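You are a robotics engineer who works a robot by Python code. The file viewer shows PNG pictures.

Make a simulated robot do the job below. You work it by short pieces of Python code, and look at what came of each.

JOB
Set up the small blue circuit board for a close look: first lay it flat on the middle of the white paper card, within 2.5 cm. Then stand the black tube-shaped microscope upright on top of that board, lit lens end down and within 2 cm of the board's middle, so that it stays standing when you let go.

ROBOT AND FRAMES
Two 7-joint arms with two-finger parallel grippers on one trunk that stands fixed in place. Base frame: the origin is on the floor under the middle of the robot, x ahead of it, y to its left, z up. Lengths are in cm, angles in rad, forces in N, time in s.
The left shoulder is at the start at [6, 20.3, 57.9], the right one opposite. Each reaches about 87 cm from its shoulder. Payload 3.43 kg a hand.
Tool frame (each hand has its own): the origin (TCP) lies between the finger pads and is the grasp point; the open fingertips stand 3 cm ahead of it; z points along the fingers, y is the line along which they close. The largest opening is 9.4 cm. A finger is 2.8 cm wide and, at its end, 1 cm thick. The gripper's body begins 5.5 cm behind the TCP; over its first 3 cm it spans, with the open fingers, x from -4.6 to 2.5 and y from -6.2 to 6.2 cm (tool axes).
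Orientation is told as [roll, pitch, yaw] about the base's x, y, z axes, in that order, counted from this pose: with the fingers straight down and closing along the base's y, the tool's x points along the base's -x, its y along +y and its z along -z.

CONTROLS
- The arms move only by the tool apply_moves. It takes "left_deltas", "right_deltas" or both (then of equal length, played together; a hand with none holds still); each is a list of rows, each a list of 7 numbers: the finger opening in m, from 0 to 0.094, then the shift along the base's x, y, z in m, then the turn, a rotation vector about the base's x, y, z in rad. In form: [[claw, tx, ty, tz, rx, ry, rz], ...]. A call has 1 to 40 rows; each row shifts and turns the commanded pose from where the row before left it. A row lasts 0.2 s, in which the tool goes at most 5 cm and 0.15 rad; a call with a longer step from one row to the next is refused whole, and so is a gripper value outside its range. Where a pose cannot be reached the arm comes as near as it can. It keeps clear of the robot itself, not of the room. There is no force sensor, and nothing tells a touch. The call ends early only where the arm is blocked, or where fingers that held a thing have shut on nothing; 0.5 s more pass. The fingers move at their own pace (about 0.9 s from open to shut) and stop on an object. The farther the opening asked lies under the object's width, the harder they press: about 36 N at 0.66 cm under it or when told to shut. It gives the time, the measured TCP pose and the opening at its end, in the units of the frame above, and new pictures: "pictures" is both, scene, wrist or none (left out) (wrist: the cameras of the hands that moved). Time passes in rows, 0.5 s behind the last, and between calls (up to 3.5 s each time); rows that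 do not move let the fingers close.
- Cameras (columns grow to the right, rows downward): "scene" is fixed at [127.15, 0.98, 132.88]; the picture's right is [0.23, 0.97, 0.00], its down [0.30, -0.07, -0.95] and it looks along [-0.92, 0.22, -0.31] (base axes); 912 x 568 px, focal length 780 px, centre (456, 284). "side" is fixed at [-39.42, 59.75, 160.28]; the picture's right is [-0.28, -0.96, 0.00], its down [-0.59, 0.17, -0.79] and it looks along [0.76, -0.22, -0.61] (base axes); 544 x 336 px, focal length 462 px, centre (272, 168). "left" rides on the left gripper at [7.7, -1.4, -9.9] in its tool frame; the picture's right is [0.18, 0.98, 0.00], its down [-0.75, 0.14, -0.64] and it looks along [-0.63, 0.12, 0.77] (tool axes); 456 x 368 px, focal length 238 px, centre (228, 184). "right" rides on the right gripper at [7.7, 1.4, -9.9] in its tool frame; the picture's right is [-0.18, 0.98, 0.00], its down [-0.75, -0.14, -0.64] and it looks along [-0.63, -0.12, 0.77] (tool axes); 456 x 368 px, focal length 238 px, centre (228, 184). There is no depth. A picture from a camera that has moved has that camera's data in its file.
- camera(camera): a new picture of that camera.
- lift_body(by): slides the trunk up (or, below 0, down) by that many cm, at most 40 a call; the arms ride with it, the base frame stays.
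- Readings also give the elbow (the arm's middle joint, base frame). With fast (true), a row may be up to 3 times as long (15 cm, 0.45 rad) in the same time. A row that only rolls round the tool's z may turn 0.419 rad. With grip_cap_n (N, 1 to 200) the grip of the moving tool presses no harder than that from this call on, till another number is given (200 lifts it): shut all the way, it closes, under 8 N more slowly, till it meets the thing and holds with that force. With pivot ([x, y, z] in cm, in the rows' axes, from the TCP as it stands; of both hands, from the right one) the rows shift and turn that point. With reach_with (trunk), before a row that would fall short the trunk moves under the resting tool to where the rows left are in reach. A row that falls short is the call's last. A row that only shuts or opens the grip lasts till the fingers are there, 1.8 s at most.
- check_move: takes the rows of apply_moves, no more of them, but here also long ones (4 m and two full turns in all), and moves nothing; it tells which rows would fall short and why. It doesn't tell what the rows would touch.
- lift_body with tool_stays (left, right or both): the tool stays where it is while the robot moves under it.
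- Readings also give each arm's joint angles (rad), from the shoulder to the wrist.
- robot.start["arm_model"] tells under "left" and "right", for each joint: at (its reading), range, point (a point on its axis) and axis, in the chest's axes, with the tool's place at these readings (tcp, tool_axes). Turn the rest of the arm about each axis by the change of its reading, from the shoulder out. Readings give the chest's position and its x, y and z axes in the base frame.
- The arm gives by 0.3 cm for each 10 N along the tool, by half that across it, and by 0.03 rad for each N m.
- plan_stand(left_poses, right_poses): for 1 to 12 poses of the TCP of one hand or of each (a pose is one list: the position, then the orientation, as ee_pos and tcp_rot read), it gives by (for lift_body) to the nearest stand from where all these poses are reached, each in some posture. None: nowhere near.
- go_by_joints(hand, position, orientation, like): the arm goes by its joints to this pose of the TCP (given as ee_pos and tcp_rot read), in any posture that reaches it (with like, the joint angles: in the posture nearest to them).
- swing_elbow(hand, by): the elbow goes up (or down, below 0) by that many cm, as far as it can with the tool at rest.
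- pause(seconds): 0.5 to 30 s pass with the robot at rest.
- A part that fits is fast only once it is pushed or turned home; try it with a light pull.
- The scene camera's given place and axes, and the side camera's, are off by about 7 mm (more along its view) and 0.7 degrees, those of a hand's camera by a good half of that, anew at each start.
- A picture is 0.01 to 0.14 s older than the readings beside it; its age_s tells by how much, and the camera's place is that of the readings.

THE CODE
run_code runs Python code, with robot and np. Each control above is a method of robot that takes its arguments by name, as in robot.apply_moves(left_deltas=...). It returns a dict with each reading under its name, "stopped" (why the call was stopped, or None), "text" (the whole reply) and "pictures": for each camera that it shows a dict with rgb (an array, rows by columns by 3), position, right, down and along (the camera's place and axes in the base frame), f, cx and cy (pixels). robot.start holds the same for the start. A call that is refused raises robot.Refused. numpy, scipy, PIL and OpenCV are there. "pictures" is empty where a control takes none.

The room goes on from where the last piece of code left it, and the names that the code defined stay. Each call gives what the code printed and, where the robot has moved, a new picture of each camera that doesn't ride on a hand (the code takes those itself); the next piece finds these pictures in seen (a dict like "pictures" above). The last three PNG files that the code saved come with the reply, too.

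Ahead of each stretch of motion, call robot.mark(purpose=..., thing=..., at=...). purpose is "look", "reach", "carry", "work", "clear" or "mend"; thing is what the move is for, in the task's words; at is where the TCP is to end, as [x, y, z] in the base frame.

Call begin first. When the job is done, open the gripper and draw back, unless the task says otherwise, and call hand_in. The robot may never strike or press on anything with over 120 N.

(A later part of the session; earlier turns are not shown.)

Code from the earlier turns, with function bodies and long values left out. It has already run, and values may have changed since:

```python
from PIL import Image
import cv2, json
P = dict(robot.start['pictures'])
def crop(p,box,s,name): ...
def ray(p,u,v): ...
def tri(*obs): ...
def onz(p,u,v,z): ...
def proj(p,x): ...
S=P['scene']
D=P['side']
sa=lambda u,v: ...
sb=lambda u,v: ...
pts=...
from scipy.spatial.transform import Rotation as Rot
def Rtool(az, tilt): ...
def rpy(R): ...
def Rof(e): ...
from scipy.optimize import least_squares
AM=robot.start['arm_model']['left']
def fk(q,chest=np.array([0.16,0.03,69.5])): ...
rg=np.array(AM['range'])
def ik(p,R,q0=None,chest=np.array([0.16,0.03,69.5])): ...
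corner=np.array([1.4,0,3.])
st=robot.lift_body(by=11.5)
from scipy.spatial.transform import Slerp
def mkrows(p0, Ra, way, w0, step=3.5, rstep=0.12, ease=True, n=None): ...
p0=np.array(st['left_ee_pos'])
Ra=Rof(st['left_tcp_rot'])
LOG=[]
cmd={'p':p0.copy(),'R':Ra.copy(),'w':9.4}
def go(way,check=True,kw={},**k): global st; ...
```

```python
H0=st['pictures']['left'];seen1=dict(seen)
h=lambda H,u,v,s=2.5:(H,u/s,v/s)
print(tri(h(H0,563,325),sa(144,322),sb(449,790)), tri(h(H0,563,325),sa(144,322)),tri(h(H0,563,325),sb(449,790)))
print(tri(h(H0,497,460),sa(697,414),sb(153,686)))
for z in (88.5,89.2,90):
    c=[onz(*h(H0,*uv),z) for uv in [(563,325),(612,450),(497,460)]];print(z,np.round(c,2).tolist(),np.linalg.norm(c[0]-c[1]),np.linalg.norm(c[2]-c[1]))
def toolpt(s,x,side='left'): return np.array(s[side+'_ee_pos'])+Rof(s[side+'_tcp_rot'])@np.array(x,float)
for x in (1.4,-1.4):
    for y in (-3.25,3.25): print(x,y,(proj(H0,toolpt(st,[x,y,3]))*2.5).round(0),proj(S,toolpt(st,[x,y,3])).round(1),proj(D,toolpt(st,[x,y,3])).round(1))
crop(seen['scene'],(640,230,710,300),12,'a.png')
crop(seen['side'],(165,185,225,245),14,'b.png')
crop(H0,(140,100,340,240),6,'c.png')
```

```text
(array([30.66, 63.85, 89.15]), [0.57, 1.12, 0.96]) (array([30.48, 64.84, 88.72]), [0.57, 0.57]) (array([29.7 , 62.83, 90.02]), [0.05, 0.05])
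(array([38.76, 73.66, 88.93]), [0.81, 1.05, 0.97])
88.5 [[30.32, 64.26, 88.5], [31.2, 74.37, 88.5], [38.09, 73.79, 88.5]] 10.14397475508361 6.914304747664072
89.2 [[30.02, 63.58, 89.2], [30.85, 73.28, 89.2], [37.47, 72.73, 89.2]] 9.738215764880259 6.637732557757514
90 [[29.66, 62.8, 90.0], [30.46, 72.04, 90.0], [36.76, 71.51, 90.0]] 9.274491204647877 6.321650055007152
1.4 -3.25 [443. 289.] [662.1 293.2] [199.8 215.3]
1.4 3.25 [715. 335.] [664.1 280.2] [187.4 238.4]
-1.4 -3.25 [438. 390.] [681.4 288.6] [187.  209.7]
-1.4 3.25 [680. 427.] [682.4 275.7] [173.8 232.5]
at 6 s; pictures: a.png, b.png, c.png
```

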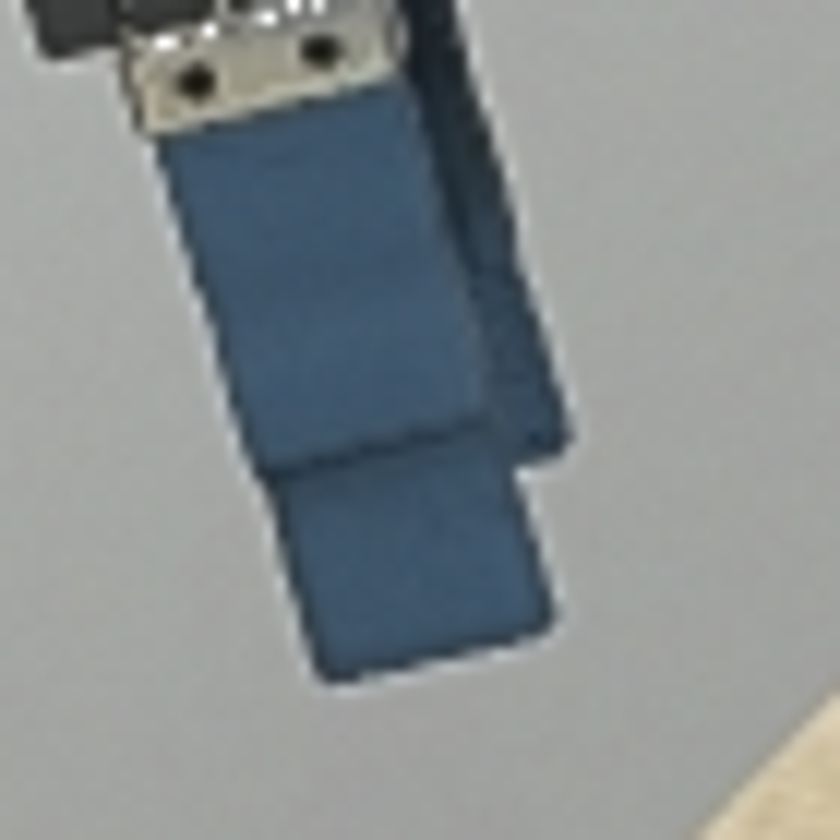

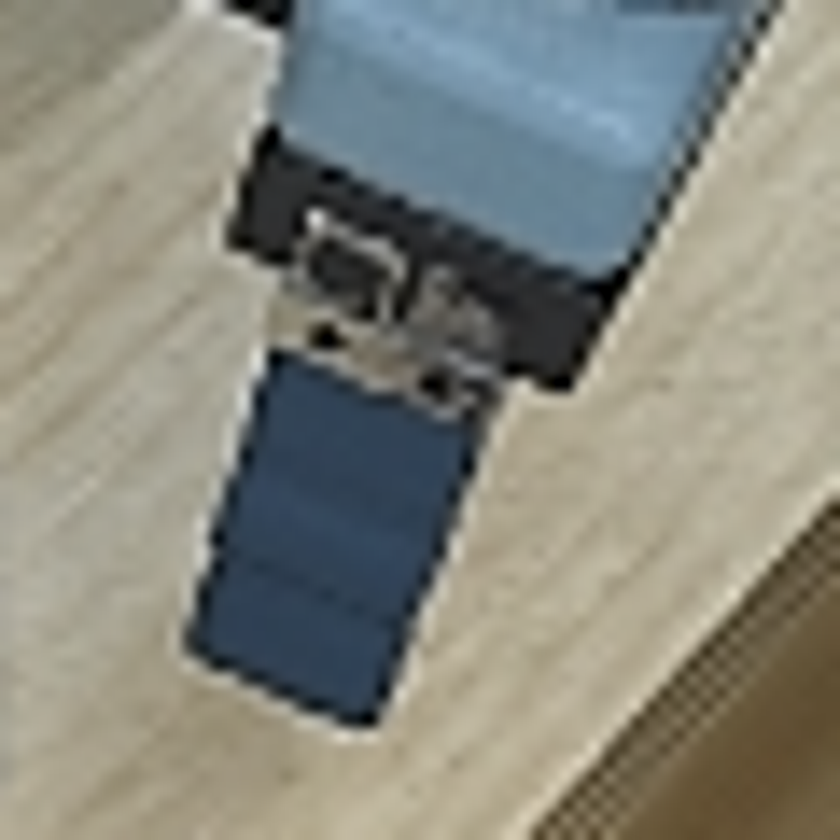

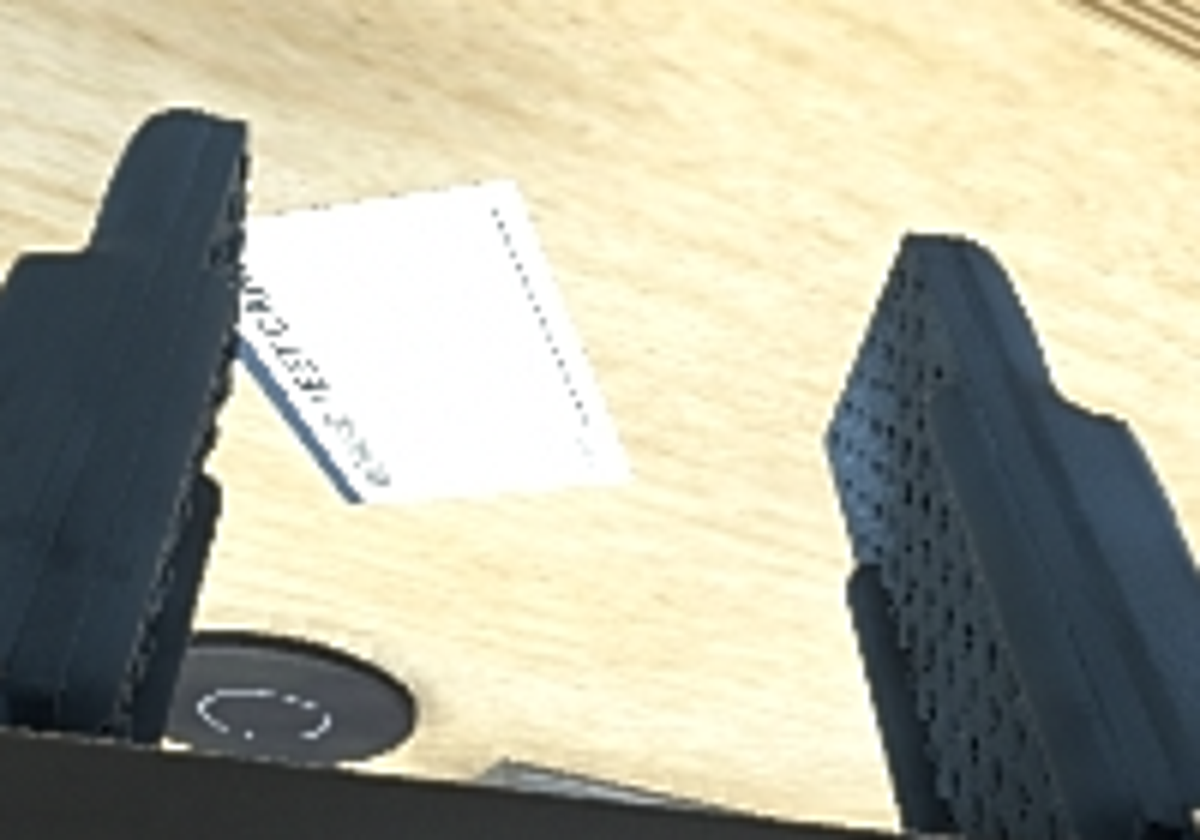

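```python
# observations: (cam, picture, point, u, v); point = name or fixed xyz
OBS=[]
for k,(a,b) in pts.items():
    if k=='board c': continue
    OBS+= [('S',S,k,*sa(*a)[1:],0.6),('D',D,k,*sb(*b)[1:],0.6)]
s0=LOG[0]
OBS+=[('H',H0,'card1',140+514/6,100+180/6,.7),('H',H0,'card2',140+634/6,100+481/6,.7),('H',H0,'card3',140+348/6,100+504/6,.7)]
OBS+=[('H',H0,toolpt(s0,[1.35,-3.25,3]),140+248/6,100+120/6,1.),('H',H0,toolpt(s0,[1.35,3.25,3]),140+903/6,100+234/6,1.),('H',H0,toolpt(s0,[-1.35,3.25,3]),140+825/6,100+442/6,1.)]
OBS+=[('H',P['left'],toolpt(robot.start,[1.35,-4.7,3]),312/2,232/2,1.),('H',P['left'],toolpt(robot.start,[1.35,4.7,3]),627/2,285/2,1.),('H',P['left'],toolpt(robot.start,[-1.35,4.7,3]),595/2,353/2,1.)]
OBS+=[('S',S,toolpt(s0,[1.35,-4.1,3]),640+320/12,230+692/12,1.),('S',S,toolpt(s0,[-1.35,-4.1,3]),640+560/12,230+632/12,1.),('S',S,toolpt(s0,[-1.35,3.25,3]),640+577/12,230+455/12,1.)]
OBS+=[('D',D,toolpt(s0,[1.35,4.1,3]),165+372/14,185+735/14,.8),('D',D,toolpt(s0,[-1.35,4.1,3]),165+180/14,185+652/14,.8)]
OBS+=[('S',S,toolpt(robot.start,[-1.35,5.2,3]),390+752/7,320+824/7,1.5),('S',S,toolpt(robot.start,[-1.35,-5.2,3],'right'),25+212/6,350+833/6,1.5),('S',S,toolpt(robot.start,[-1.35,5.2,3],'right'),25+805/6,350+762/6,1.5)]
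OBS+=[('D',D,toolpt(robot.start,[1.35,5.2,3],'right'),440+208/10,100+692/10,1.),('D',D,toolpt(robot.start,[1.35,-5.2,3],'right'),440+542/10,100+626/10,1.)]
def adj(p,x):
    A=np.array([p['right'],p['down'],p['along']]).T;B=A@Rot.from_rotvec(x[3:]).as_matrix()
    q=dict(p);q.update(position=p['position']+A@x[:3],right=B[:,0],down=B[:,1],along=B[:,2]);return q
def BA():
    global CX,PT,ZT
    names=sorted({o[2] for o in OBS if isinstance(o[2],str)})
    x0=[0]*18+[89.]
    for n in names:
        oo=[(o[1],o[3],o[4]) for o in OBS if isinstance(o[2],str) and o[2]==n]
        x0+=list(tri(*oo)[0] if len(oo)>1 else onz(*oo[0],89))
    def f(x):
        c={'S':x[:6],'D':x[6:12],'H':x[12:18]};pt={n:x[19+3*i:22+3*i] for i,n in enumerate(names)};r=[]
        for k,s in (('S',1),('D',1),('H',.55)): r+=list(c[k]/(s*np.array([.5,.5,.9,.008,.008,.008])))
        for k,p,n,u,v,s in OBS: r+=list((proj(adj(p,c[k]),pt[n] if isinstance(n,str) else n)-[u,v])/s)
        for n in names:
            if n.startswith('card') or n.startswith('t_'): r.append((pt[n][2]-x[18]-.02)/.02)
            if n in('b1','b2','b3','b4'): r.append((pt[n][2]-x[18]-.12)/.06)
        return np.array(r)
    s=least_squares(f,x0,loss='soft_l1',f_scale=2);x=s.x
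    sd=np.sqrt(np.diag(np.linalg.pinv(s.jac.T@s.jac)))
    CX={'S':x[:6],'D':x[6:12],'H':x[12:18]};ZT=x[18];PT={n:x[19+3*i:22+3*i] for i,n in enumerate(names)}
    print('rms',np.sqrt(np.mean(s.fun**2)).round(2),'ZT',ZT.round(2),'+-',sd[18].round(2))
    for k in CX: print(k,CX[k].round(3))
    for n in PT: print(n,PT[n].round(2))
    print(s.fun[18:18+2*len(OBS)].reshape(-1,2).round(1).tolist())
BA()
```

```text
rms 0.43 ZT 88.0 +- 0.09
S [-0.17   0.424 -0.257 -0.007 -0.006 -0.003]
D [-0.311  0.167 -0.236 -0.006 -0.009 -0.004]
H [-0.239 -0.263  0.164 -0.001 -0.003  0.   ]
b1 [22.5  70.79 88.12]
b2 [23.53 74.66 88.14]
b3 [25.62 74.15 88.1 ]
b4 [24.61 70.25 88.09]
base [53.33 57.96 87.82]
card1 [30.7  64.37 88.02]
card2 [31.54 74.72 88.02]
card3 [38.83 74.17 88.02]
card4 [37.98 63.68 88.01]
top [ 53.34  57.89 100.  ]
[[-0.3, 0.1], [-0.3, -0.1], [0.1, 0.5], [0.2, 0.4], [0.3, -0.4], [0.4, 0.1], [-0.1, -0.5], [-0.2, -0.4], [-0.3, 0.3], [-0.9, 0.7], [0.5, -0.5], [0.8, 0.1], [-0.0, 0.2], [0.4, 0.3], [0.1, -0.0], [0.1, 0.1], [-0.4, 0.2], [-0.8, -0.4], [-0.4, -0.3], [-0.0, -0.0], [0.0, 0.7], [0.2, -0.2], [0.5, -0.8], [-0.5, -0.2], [0.3, -0.1], [-0.1, 0.4], [-0.4, 0.6], [1.0, -0.6], [-0.3, 0.0], [-0.5, 0.2], [-0.4, -0.5], [0.5, -0.3], [0.4, 0.7], [0.3, -0.1], [-0.4, 0.2], [0.2, -0.1], [-0.0, 0.1]]
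at 6 s; pictures: none, as the robot has not moved
```

```python
bc=np.mean([PT[k] for k in('b1','b2','b3','b4')],0);az=75.3;TILT=22
u=np.array([np.cos(np.radians(az)),np.sin(np.radians(az)),0])
Rg=Rtool(az,TILT);g=np.array([bc[0],bc[1],ZT])-Rg@corner;print(g)
cmd['p']=np.array([26.7,57.03,99.15])
robot.mark(purpose="reach",thing="small blue circuit board",at=[float(x) for x in g.round(1)])
go([(g-1.0*u+[0,0,2.2],Rg,4.2)],step=3)
H1=st['pictures']['left'];seen2={'scene':st['pictures']['scene']}
crop(H1,(0,0,456,368),2.5,'a.png');crop(H1,(160,100,320,220),7,'b.png');crop(st['pictures']['scene'],(700,260,780,330),12,'c.png')
```

```text
[24.10889599 72.63295704 91.30250765]
t: 8.0
left_ee_pos: [24.16, 71.54, 93.47]
left_tcp_rot: [0.0, -0.384, 1.313]
left_width: 4.33
left_joint angles: [0.394, 0.166, -0.867, 0.794, -0.019, 1.524, 0.082]
left_elbow: [12.27, 36.88, 98.56]
right_ee_pos: [42.41, -20.18, 97.14]
right_tcp_rot: [-0.001, 0.001, 0.001]
right_width: 9.42
right_joint angles: [-0.34, 0.211, 0.119, 1.065, -0.372, 2.002, 0.325]
right_elbow: [15.7, -27.49, 101.42]
left joints allow a turn about the tool's z of: [3.142, -3.142]
trunk travel left (down, up): [-24.9, 0.1]
chest position: [0.14, 0.04, 69.21]
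chest axes: [[1.0, 0.0, -0.0016], [0.0, 1.0, -0.001], [0.0016, 0.001, 1.0]]
stopped None cmd [23.86 71.67 93.5 ] [ 0.    -0.384  1.314] rows 8 log 1 ['scene', 'left']
at 8 s; pictures: scene, side, a.png, b.png, c.png
```

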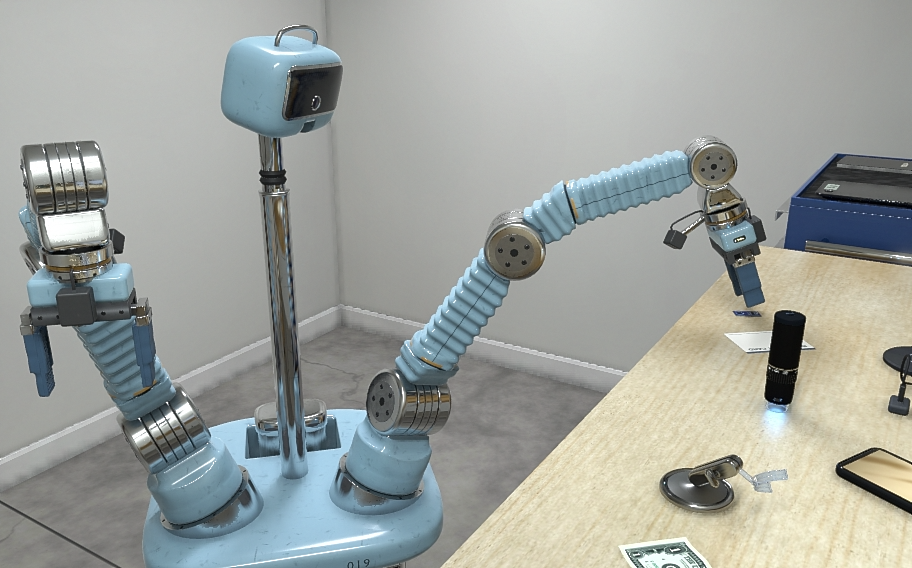

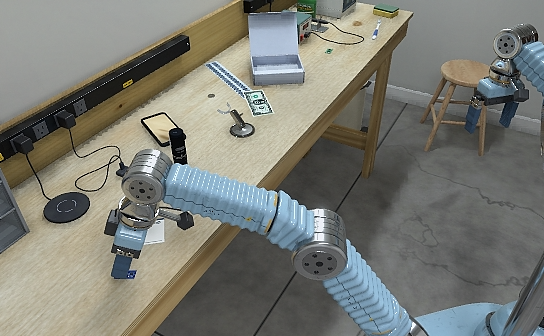

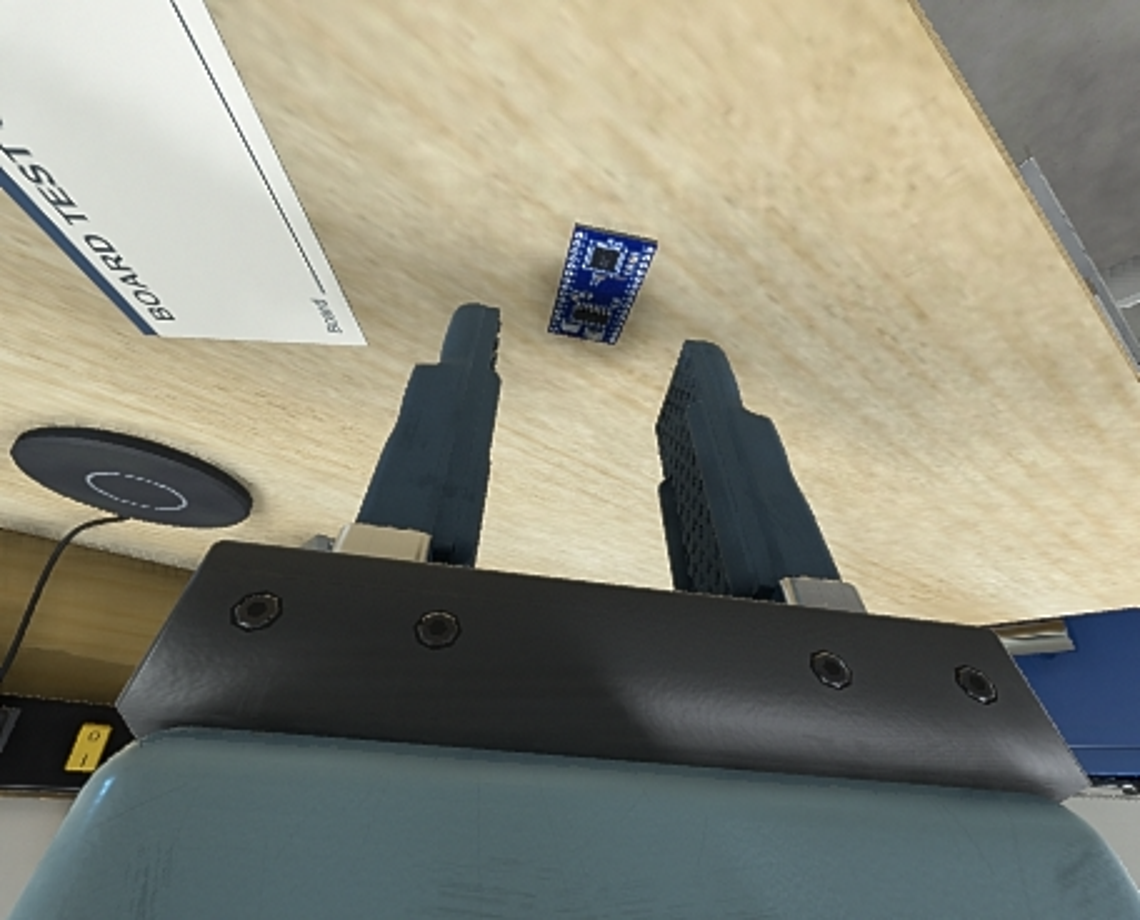

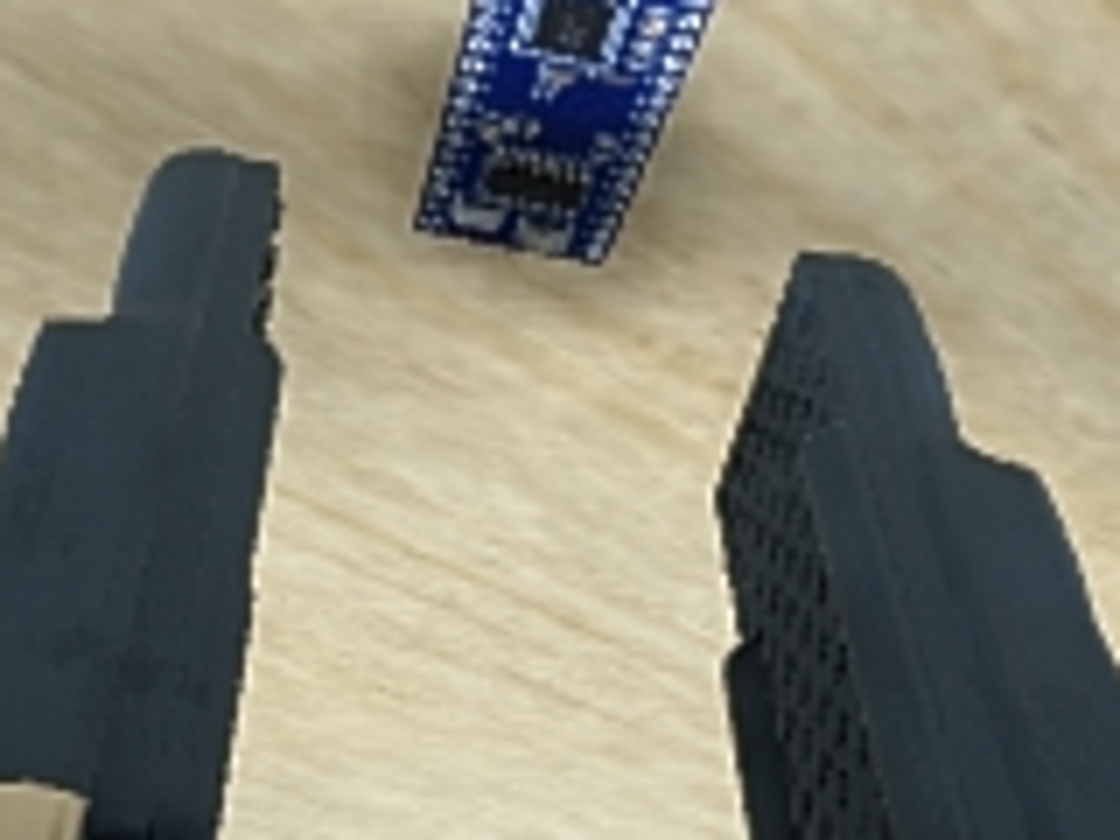

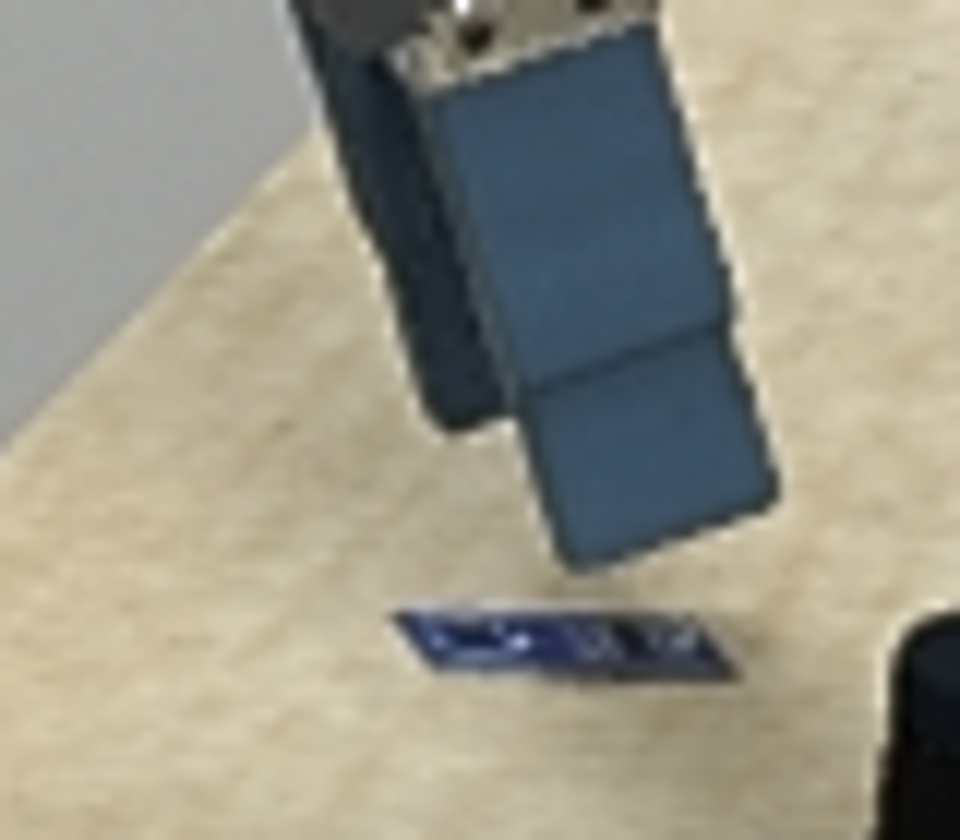

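```python
crop(H1,(208,80,278,146),14,'a.png')
crop(H1,(50,100,160,150),9,'b.png')
crop(seen['side'],(100,245,150,290),16,'c.png')
```

```text
at 8 s; pictures: a.png, b.png, c.png
```

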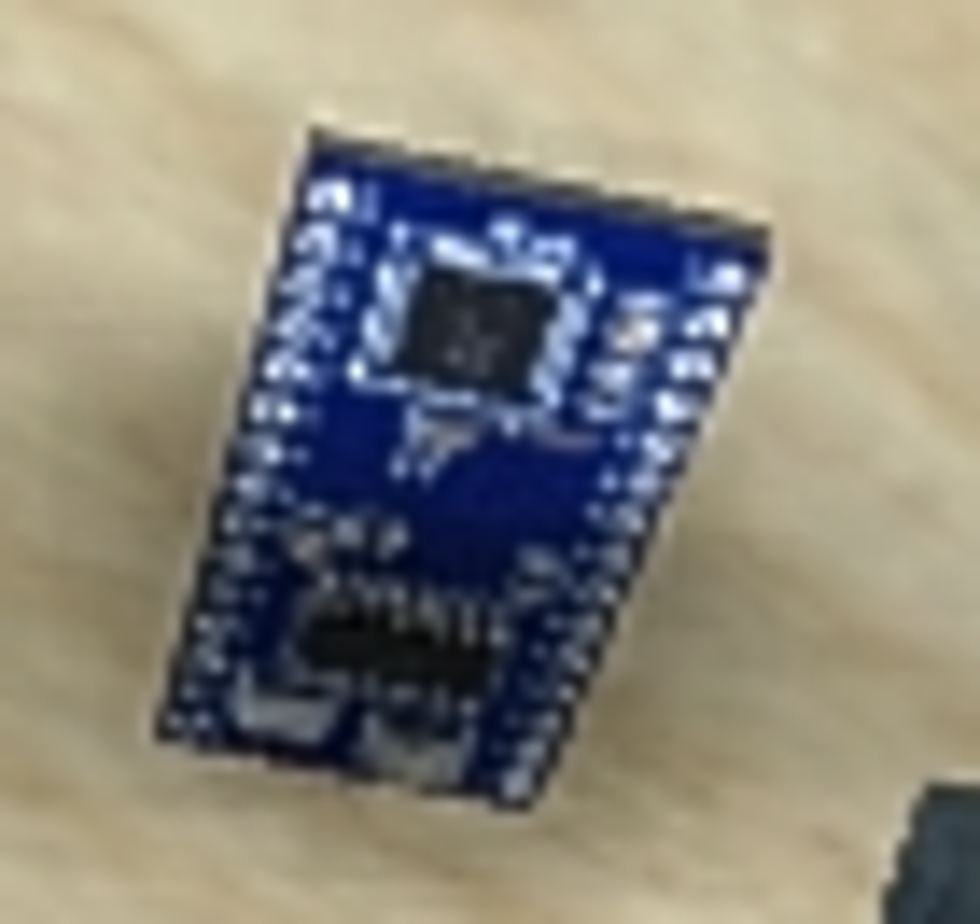

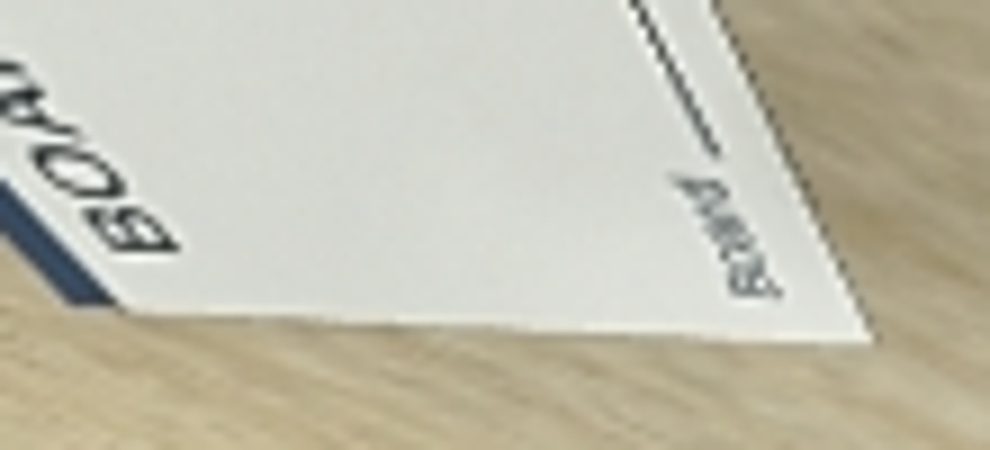

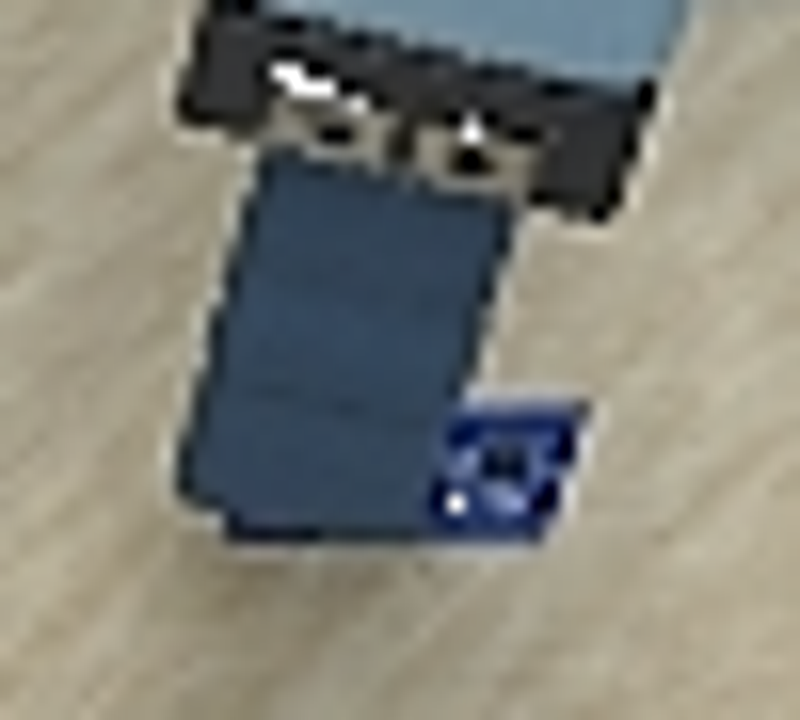

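```python
s1=LOG[1]
OBS+=[('H',H1,'b4',208+308/14,80+143/14,.7),('H',H1,'b1',208+775/14,80+248/14,.7),('H',H1,'b2',208+535/14,80+812/14,.7),('H',H1,'b3',208+152/14,80+740/14,.7),
('H',H1,'card2',50+875/9,100+345/9,.7),('H',H1,'card3',50+68/9,100+307/9,.7),
('H',H1,toolpt(s1,[1.35,-2.15,3]),160+281/7,100+162/7,1.),('H',H1,toolpt(s1,[1.35,2.15,3]),160+797/7,100+252/7,1.),('H',H1,toolpt(s1,[-1.35,2.15,3]),160+714/7,100+497/7,1.),
('S',S,toolpt(s1,[1.35,-3.0,3]),700+567/12,260+582/12,1.),('S',S,toolpt(s1,[-1.35,-3.0,3]),700+786/12,260+503/12,1.),('S',S,toolpt(s1,[1.35,2.15,3]),700+445/12,260+438/12,1.)]
BA()
H1a=adj(H1,CX['H'])
bb=np.array([onz(H1a,208+a/14,80+b/14,ZT+.16) for a,b in [(775,248),(535,812),(152,740),(308,143)]]);print(bb.round(2),bb.mean(0))
d=(bb[1]-bb[0])+(bb[2]-bb[3]);print(np.degrees(np.arctan2(d[1],d[0])),np.linalg.norm(d)/2,np.linalg.norm(bb[0]-bb[3]),np.linalg.norm(bb[1]-bb[2]))
print('corner now',toolpt(s1,corner))
for s in (robot.start,s0,s1): print(np.array(s['left_ee_pos'])-fk(s['left_joint angles'],np.array(s['chest position']))[0])
```

```text
rms 0.54 ZT 87.96 +- 0.06
S [-0.456  0.239 -0.337 -0.009 -0.003 -0.003]
D [-0.283  0.083 -0.403 -0.007 -0.009 -0.003]
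H [-0.268 -0.321  0.119 -0.004 -0.002  0.001]
b1 [22.63 70.98 88.1 ]
b2 [23.73 74.78 88.1 ]
b3 [25.75 74.26 88.06]
b4 [24.63 70.42 88.06]
base [53.4  58.02 87.82]
card1 [30.76 64.46 87.98]
card2 [31.57 74.93 87.98]
card3 [38.88 74.35 87.98]
card4 [38.07 63.78 87.98]
top [ 53.4   57.94 100.03]
[[0.4, -0.0], [-1.0, -0.5], [0.5, 0.8], [0.3, -0.4], [0.2, -0.2], [0.6, -0.2], [-0.2, -0.9], [-0.7, 0.1], [-0.7, 0.2], [-0.8, 0.9], [0.5, -0.3], [0.8, 0.2], [0.1, 0.1], [-0.0, 0.7], [0.1, -0.1], [0.3, 0.2], [-0.3, 0.1], [-0.7, -0.3], [-0.6, 0.2], [0.3, 0.4], [0.5, 1.0], [0.6, 0.4], [0.5, -0.4], [-0.4, 0.0], [0.8, 0.4], [-0.1, 0.7], [-0.3, 0.7], [0.2, -0.8], [-1.0, -0.2], [-1.3, -0.0], [0.2, -0.3], [1.0, -0.2], [0.3, 0.5], [0.3, -0.0], [-0.3, 0.2], [0.2, -0.3], [0.0, -0.1], [-0.2, -0.2], [0.2, -0.6], [0.4, -0.0], [0.1, 0.3], [-0.1, -0.2], [-0.3, -0.4], [0.6, -0.3], [-1.1, -1.0], [-1.4, -0.3], [0.6, -0.1], [-0.5, 0.6], [0.4, 0.7]]
[[22.64 70.99 88.12]
 [23.75 74.76 88.12]
 [25.74 74.17 88.12]
 [24.61 70.38 88.12]] [24.18689985 72.57614973 88.11994566]
73.5173917716197 3.935951528497683 2.0631977111015267 2.0757558382802963
corner now [24.1156013  71.37160833 90.1639944 ]
[ 0.19904434  0.0283587  -0.55525565]
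[ 0.07235123 -0.01057705 -0.20944396]
[ 0.16802629  0.00779562 -0.30114866]
at 8 s; pictures: none, as the robot has not moved
```

```python
az=73.6;Rg=Rtool(az,TILT);u=np.array([np.cos(np.radians(az)),np.sin(np.radians(az)),0])
bc=bb.mean(0)
cmd['p']=np.array(s1['left_ee_pos'])
g=np.array([bc[0],bc[1],ZT-0.08])-0.08*u-Rg@corner
go([(g+[0,0,.5]-.1*u,Rg,3.4),(g,Rg,3.4)],n=5,step=.6)
H2=st['pictures']['left'];s2=st
crop(H2,(170,90,310,200),7,'a.png');crop(st['pictures']['scene'],(710,275,780,330),14,'c.png')
print([ (proj(adj(H2,CX['H']),b)-[170,90]).__mul__(7).round(0) for b in bb], toolpt(st,corner))
```

```text
t: 9.3
left_ee_pos: [24.03, 72.7, 91.31]
left_tcp_rot: [0.003, -0.382, 1.287]
left_width: 3.54
left_joint angles: [0.421, 0.169, -0.86, 0.862, 0.005, 1.45, 0.042]
left_elbow: [12.2, 37.32, 98.73]
right_ee_pos: [42.43, -20.18, 97.13]
right_tcp_rot: [-0.001, 0.001, 0.001]
right_width: 9.42
right_joint angles: [-0.34, 0.211, 0.119, 1.065, -0.372, 2.002, 0.325]
right_elbow: [15.89, -27.85, 101.91]
left joints allow a turn about the tool's z of: [2.967, -3.142]
trunk travel left (down, up): [-24.9, 0.1]
chest position: [0.14, 0.03, 69.21]
chest axes: [[1.0, 0.0, -0.0016], [0.0, 1.0, -0.0009], [0.0016, 0.0009, 1.0]]
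stopped None cmd [24.21 72.67 91.19] [ 0.    -0.384  1.285] rows 5 log 2 ['scene', 'left']
[array([659., 140.]), array([533., 443.]), array([314., 408.]), array([383.,  86.])] [23.97074594 72.52898748 88.00436184]
at 9 s; pictures: scene, side, a.png, c.png
```

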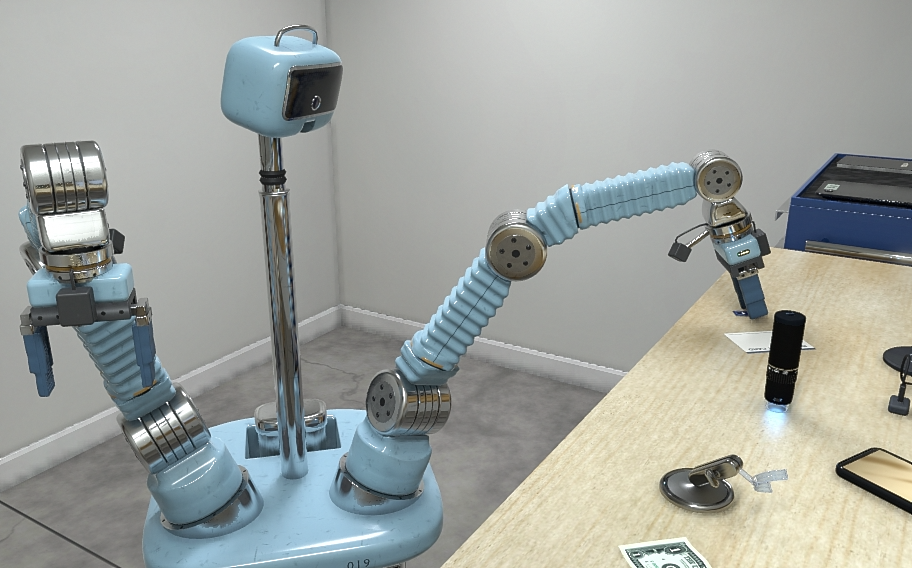

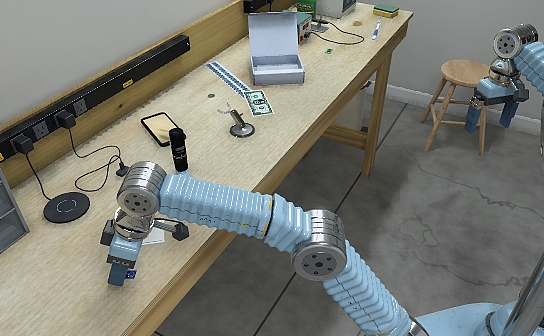

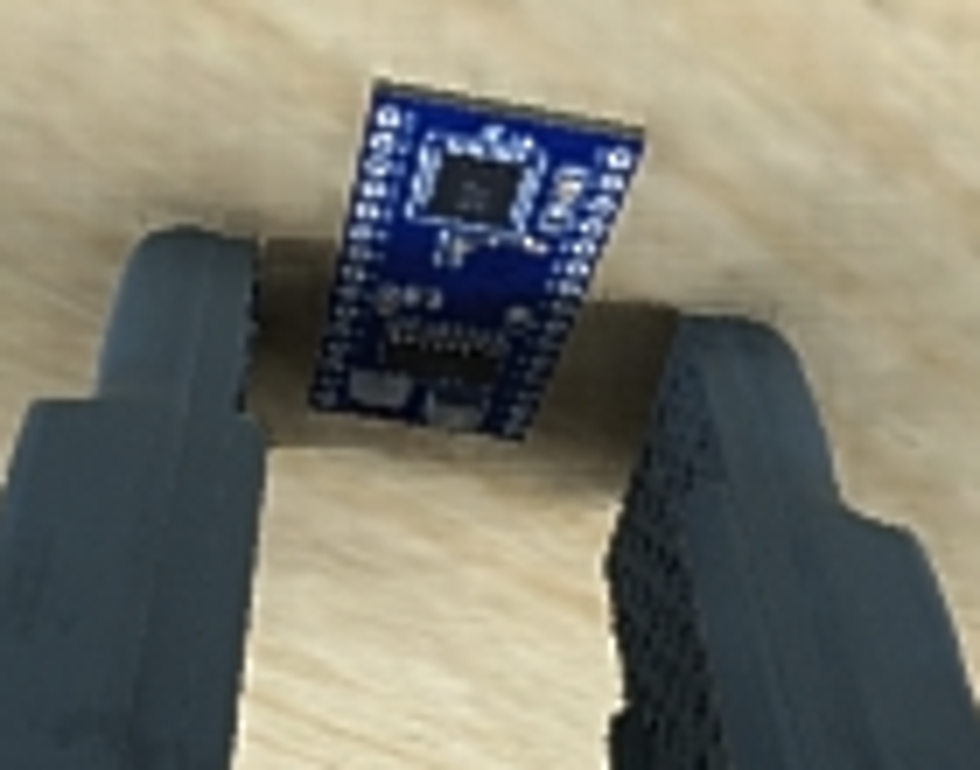

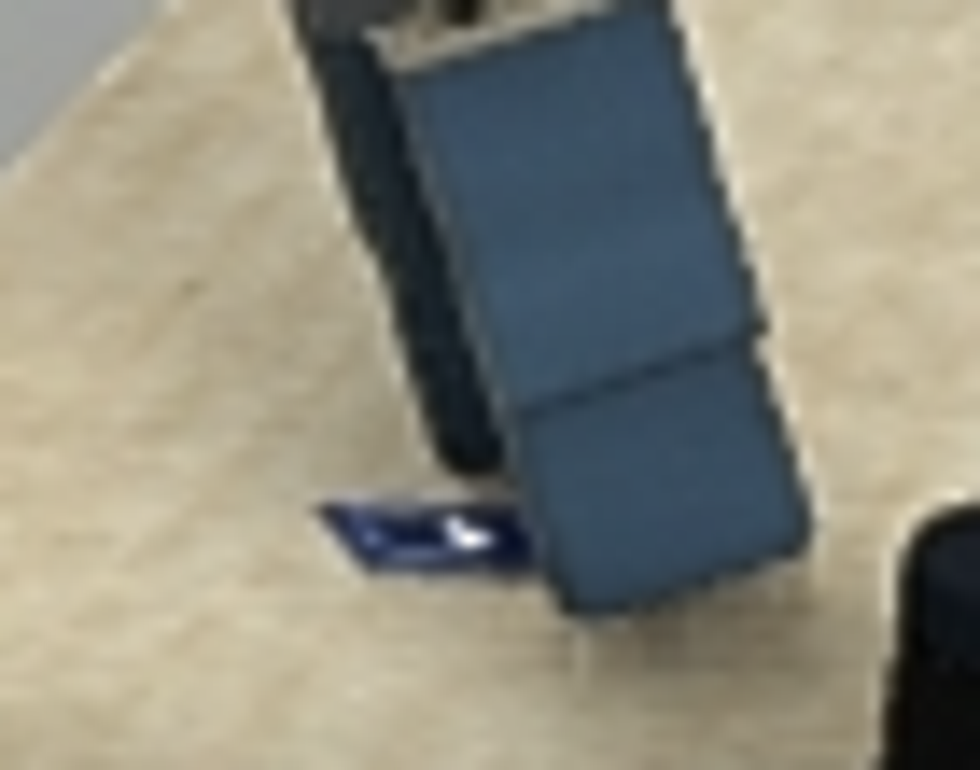

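```python
def fkp(s): return fk(s['left_joint angles'],np.array([0.14,0.03,69.21]))[0]
print('fk step',fkp(s2)-fkp(s1),'cmd step',g-np.array(s1['left_ee_pos']))
Sa=adj(S,CX['S'])
im=np.array(Image.fromarray(s2['pictures']['scene']['rgb'].astype(np.uint8)).crop((728,298,772,326)).resize((44*24,28*24),Image.BICUBIC))
def dot(im,uv,o,s,c): cv2.circle(im,tuple(int(x) for x in (np.array(uv)-o)*s),4,c,-1)
for b in bb: dot(im,proj(Sa,b),[728,298],24,(255,0,0));dot(im,proj(Sa,b-[0,0,.16]),[728,298],24,(255,255,0))
for y in (-2.7,-1.77,1.77,2.7):
    for x in(1.35,-1.35): dot(im,proj(Sa,toolpt(s2,[x,y,3])),[728,298],24,(0,255,0))
Image.fromarray(im).save('a.png')
# board in tool frame from hand picture, with known size
H2a=adj(H2,CX['H']);uv=np.array([(647,143),(527,441),(307,407),(373,91)])/7+[170,90]
s=least_squares(lambda t:np.concatenate([proj(H2a,b+t)-x for b,x in zip(bb,uv)]),np.zeros(3));print(s.x,s.fun.round(2))
crop(H2,(185,105,295,160),10,'b.png')
```

```text
fk step [ 0.0336069   1.16504864 -2.22911693] cmd step [ 0.05350703  1.12655319 -2.28405355]
[ 0.08800528  0.12572556 -0.10127125] [-0.05 -0.03 -0.38  0.2   0.18  0.06  0.2  -0.17]
at 9 s; pictures: a.png, b.png
```

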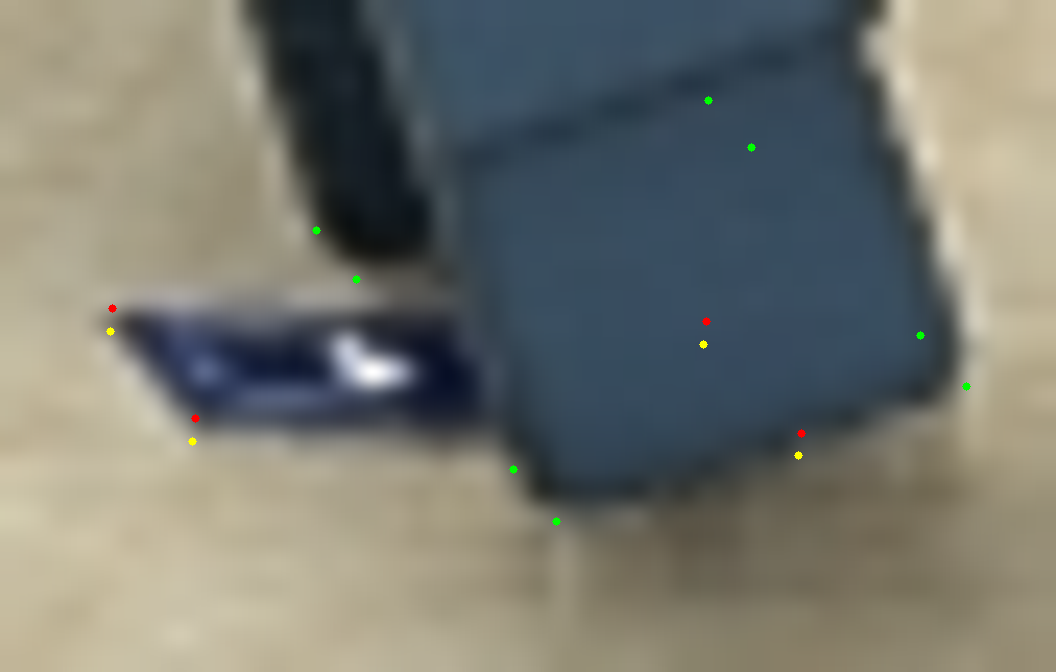

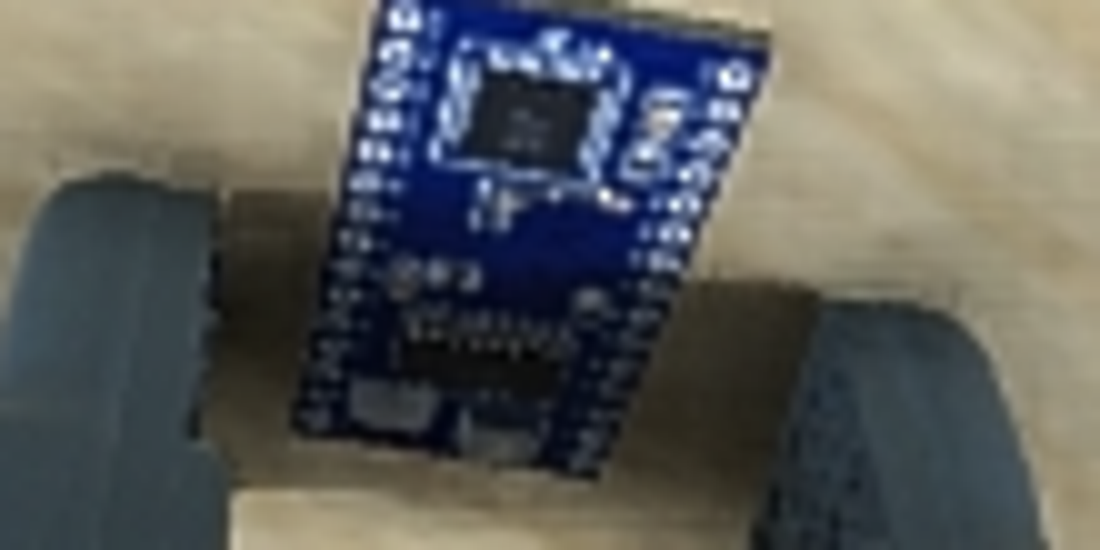

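```python
st=robot.apply_moves(left_deltas=[[0.034,0,0,-0.0012,0,0,0],[0.0,0,0,0,0,0,0],[0.0,0,0,0,0,0,0]],grip_cap_n=20,pictures='both');LOG.append(st);s3=st
cmd['p']=cmd['p']+[0,0,-.12];cmd['w']=0
print(st['text'],st['stopped']);print('fk step',fkp(s3)-fkp(s2))
H3=st['pictures']['left']
crop(H3,(170,90,310,200),7,'a.png');crop(st['pictures']['scene'],(710,275,780,330),14,'c.png')
```

```text
t: 10.7
left_ee_pos: [23.98, 72.67, 91.31]
left_tcp_rot: [-0.001, -0.385, 1.289]
left_width: 2.01
left_joint angles: [0.417, 0.166, -0.86, 0.869, 0.002, 1.445, 0.044]
left_elbow: [12.29, 37.04, 98.84]
right_ee_pos: [42.42, -20.21, 97.12]
right_tcp_rot: [-0.001, 0.001, 0.001]
right_width: 9.42
right_joint angles: [-0.342, 0.211, 0.119, 1.065, -0.372, 2.002, 0.325]
right_elbow: [15.89, -27.65, 101.84]
left joints allow a turn about the tool's z of: [2.967, -3.142]
trunk travel left (down, up): [-24.9, 0.1]
chest position: [0.13, 0.01, 69.21]
chest axes: [[1.0, 0.0, -0.0015], [0.0, 1.0, -0.0005], [0.0015, 0.0005, 1.0]] None
fk step [ 0.01255563 -0.01542708 -0.08688817]
at 11 s; pictures: scene, side, a.png, c.png
```

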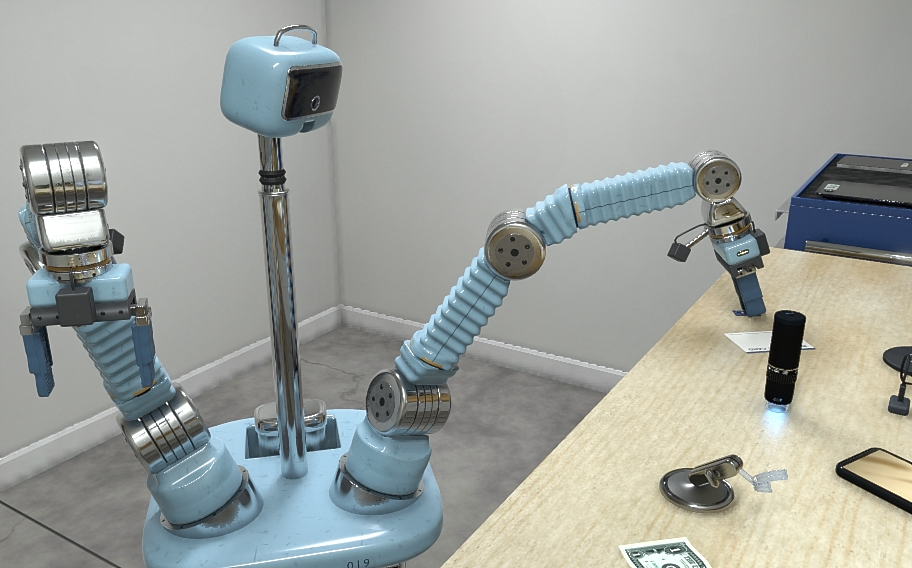

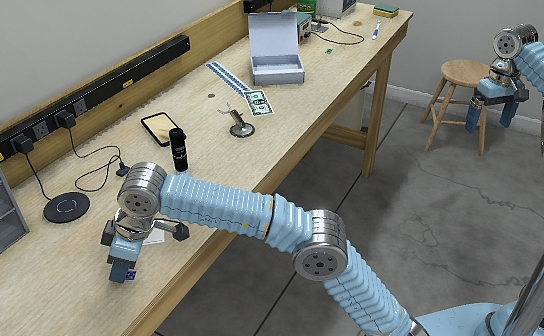

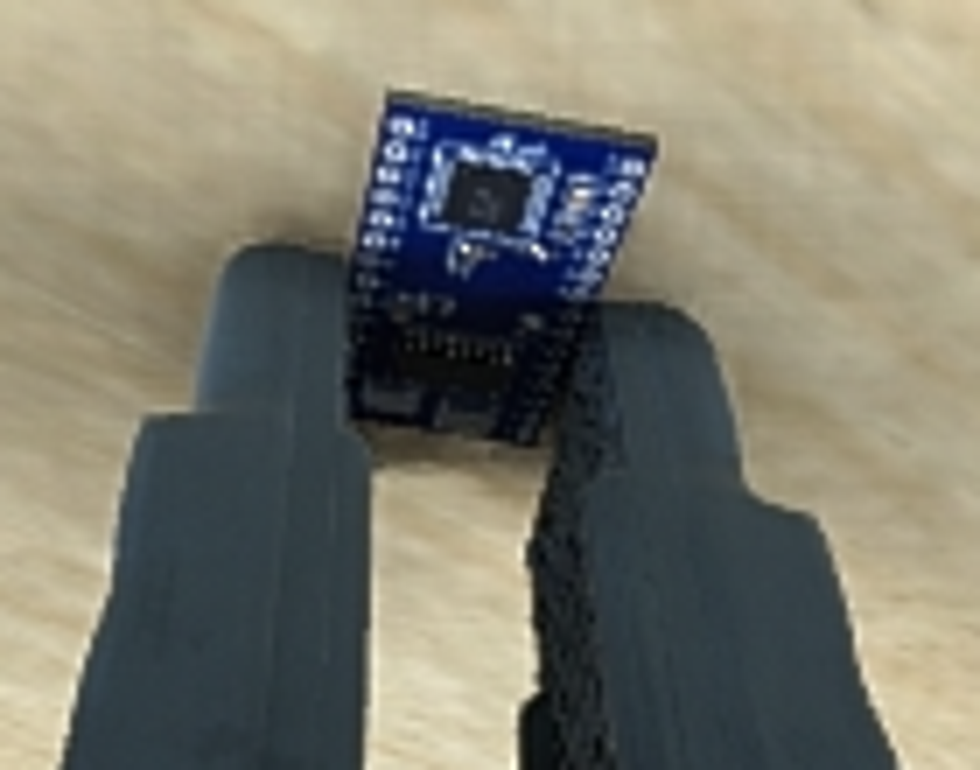

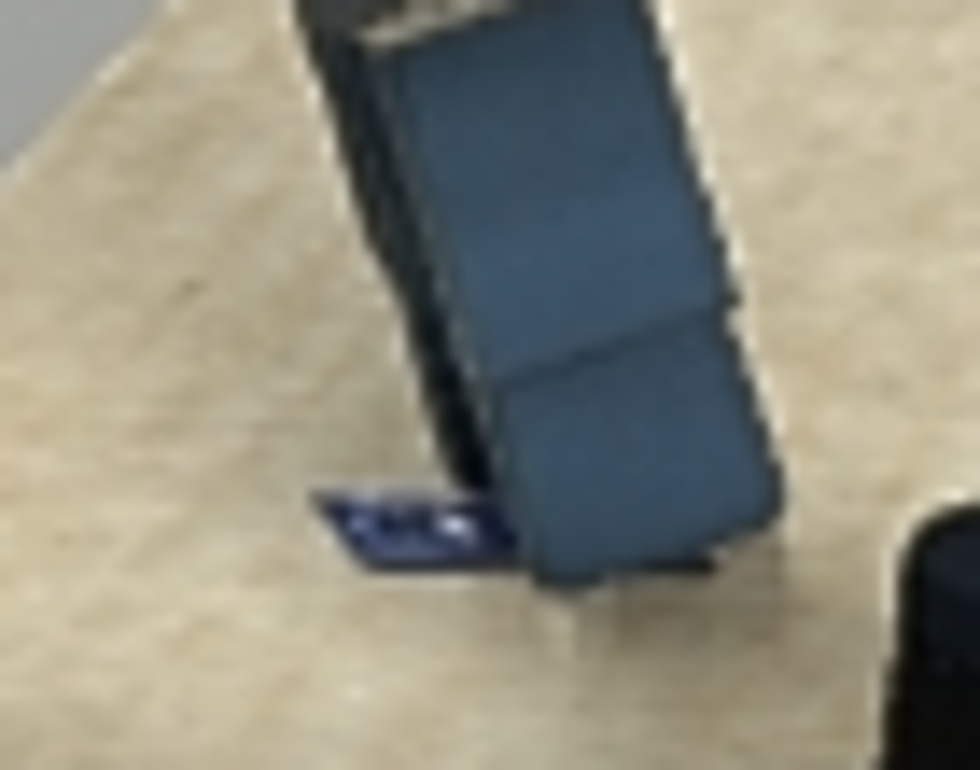

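```python
cc=np.mean([PT['card%d'%i] for i in(1,2,3,4)],0);print(cc)
cmd['p']=np.array([24.05,72.67,cmd['p'][2]]);pg=cmd['p'].copy()
Rp=Rtool(68,TILT);gp=np.array([cc[0],cc[1],0])-Rp@corner;gp[2]=pg[2]+0.2
robot.mark(purpose="carry",thing="small blue circuit board",at=[float(x) for x in gp.round(1)])
go([(pg+[0,0,1.0],Rg,0),(pg+[1.5,-.6,2.2],Rg,0),(gp+[-2,.5,2.0],Rp,0),(gp+[0,0,1.0],Rp,0)],step=1.5)
H4=st['pictures']['left'];s4=st;print('fk step',fkp(s4)-fkp(s3),cmd['p']-pg)
crop(H4,(170,90,310,200),7,'a.png');crop(H4,(0,0,456,368),2,'b.png');crop(st['pictures']['scene'],(715,300,825,360),9,'c.png')
```

```text
[34.81902796 69.38115148 87.98002184]
t: 13.4
left_ee_pos: [35.0, 69.65, 92.31]
left_tcp_rot: [0.0, -0.377, 1.191]
left_width: 2.01
left_joint angles: [0.386, 0.346, -0.801, 0.613, 0.056, 1.583, 0.12]
left_elbow: [18.19, 38.2, 96.2]
right_ee_pos: [42.42, -20.16, 97.14]
right_tcp_rot: [-0.002, 0.001, 0.001]
right_width: 9.42
right_joint angles: [-0.342, 0.209, 0.119, 1.065, -0.372, 2.002, 0.325]
right_elbow: [15.92, -27.82, 101.84]
left joints allow a turn about the tool's z of: [3.142, -2.967]
trunk travel left (down, up): [-24.9, 0.1]
chest position: [0.16, 0.05, 69.21]
chest axes: [[1.0, 0.0, -0.0019], [0.0, 1.0, -0.0011], [0.0019, 0.0011, 1.0]]
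stopped None cmd [34.88 69.54 92.27] [-0.    -0.384  1.187] rows 11 log 4 ['scene', 'left']
fk step [10.71056517 -3.06980049  1.1486397 ] [10.83429852 -3.12729821  1.2       ]
at 13 s; pictures: scene, side, a.png, b.png, c.png
```

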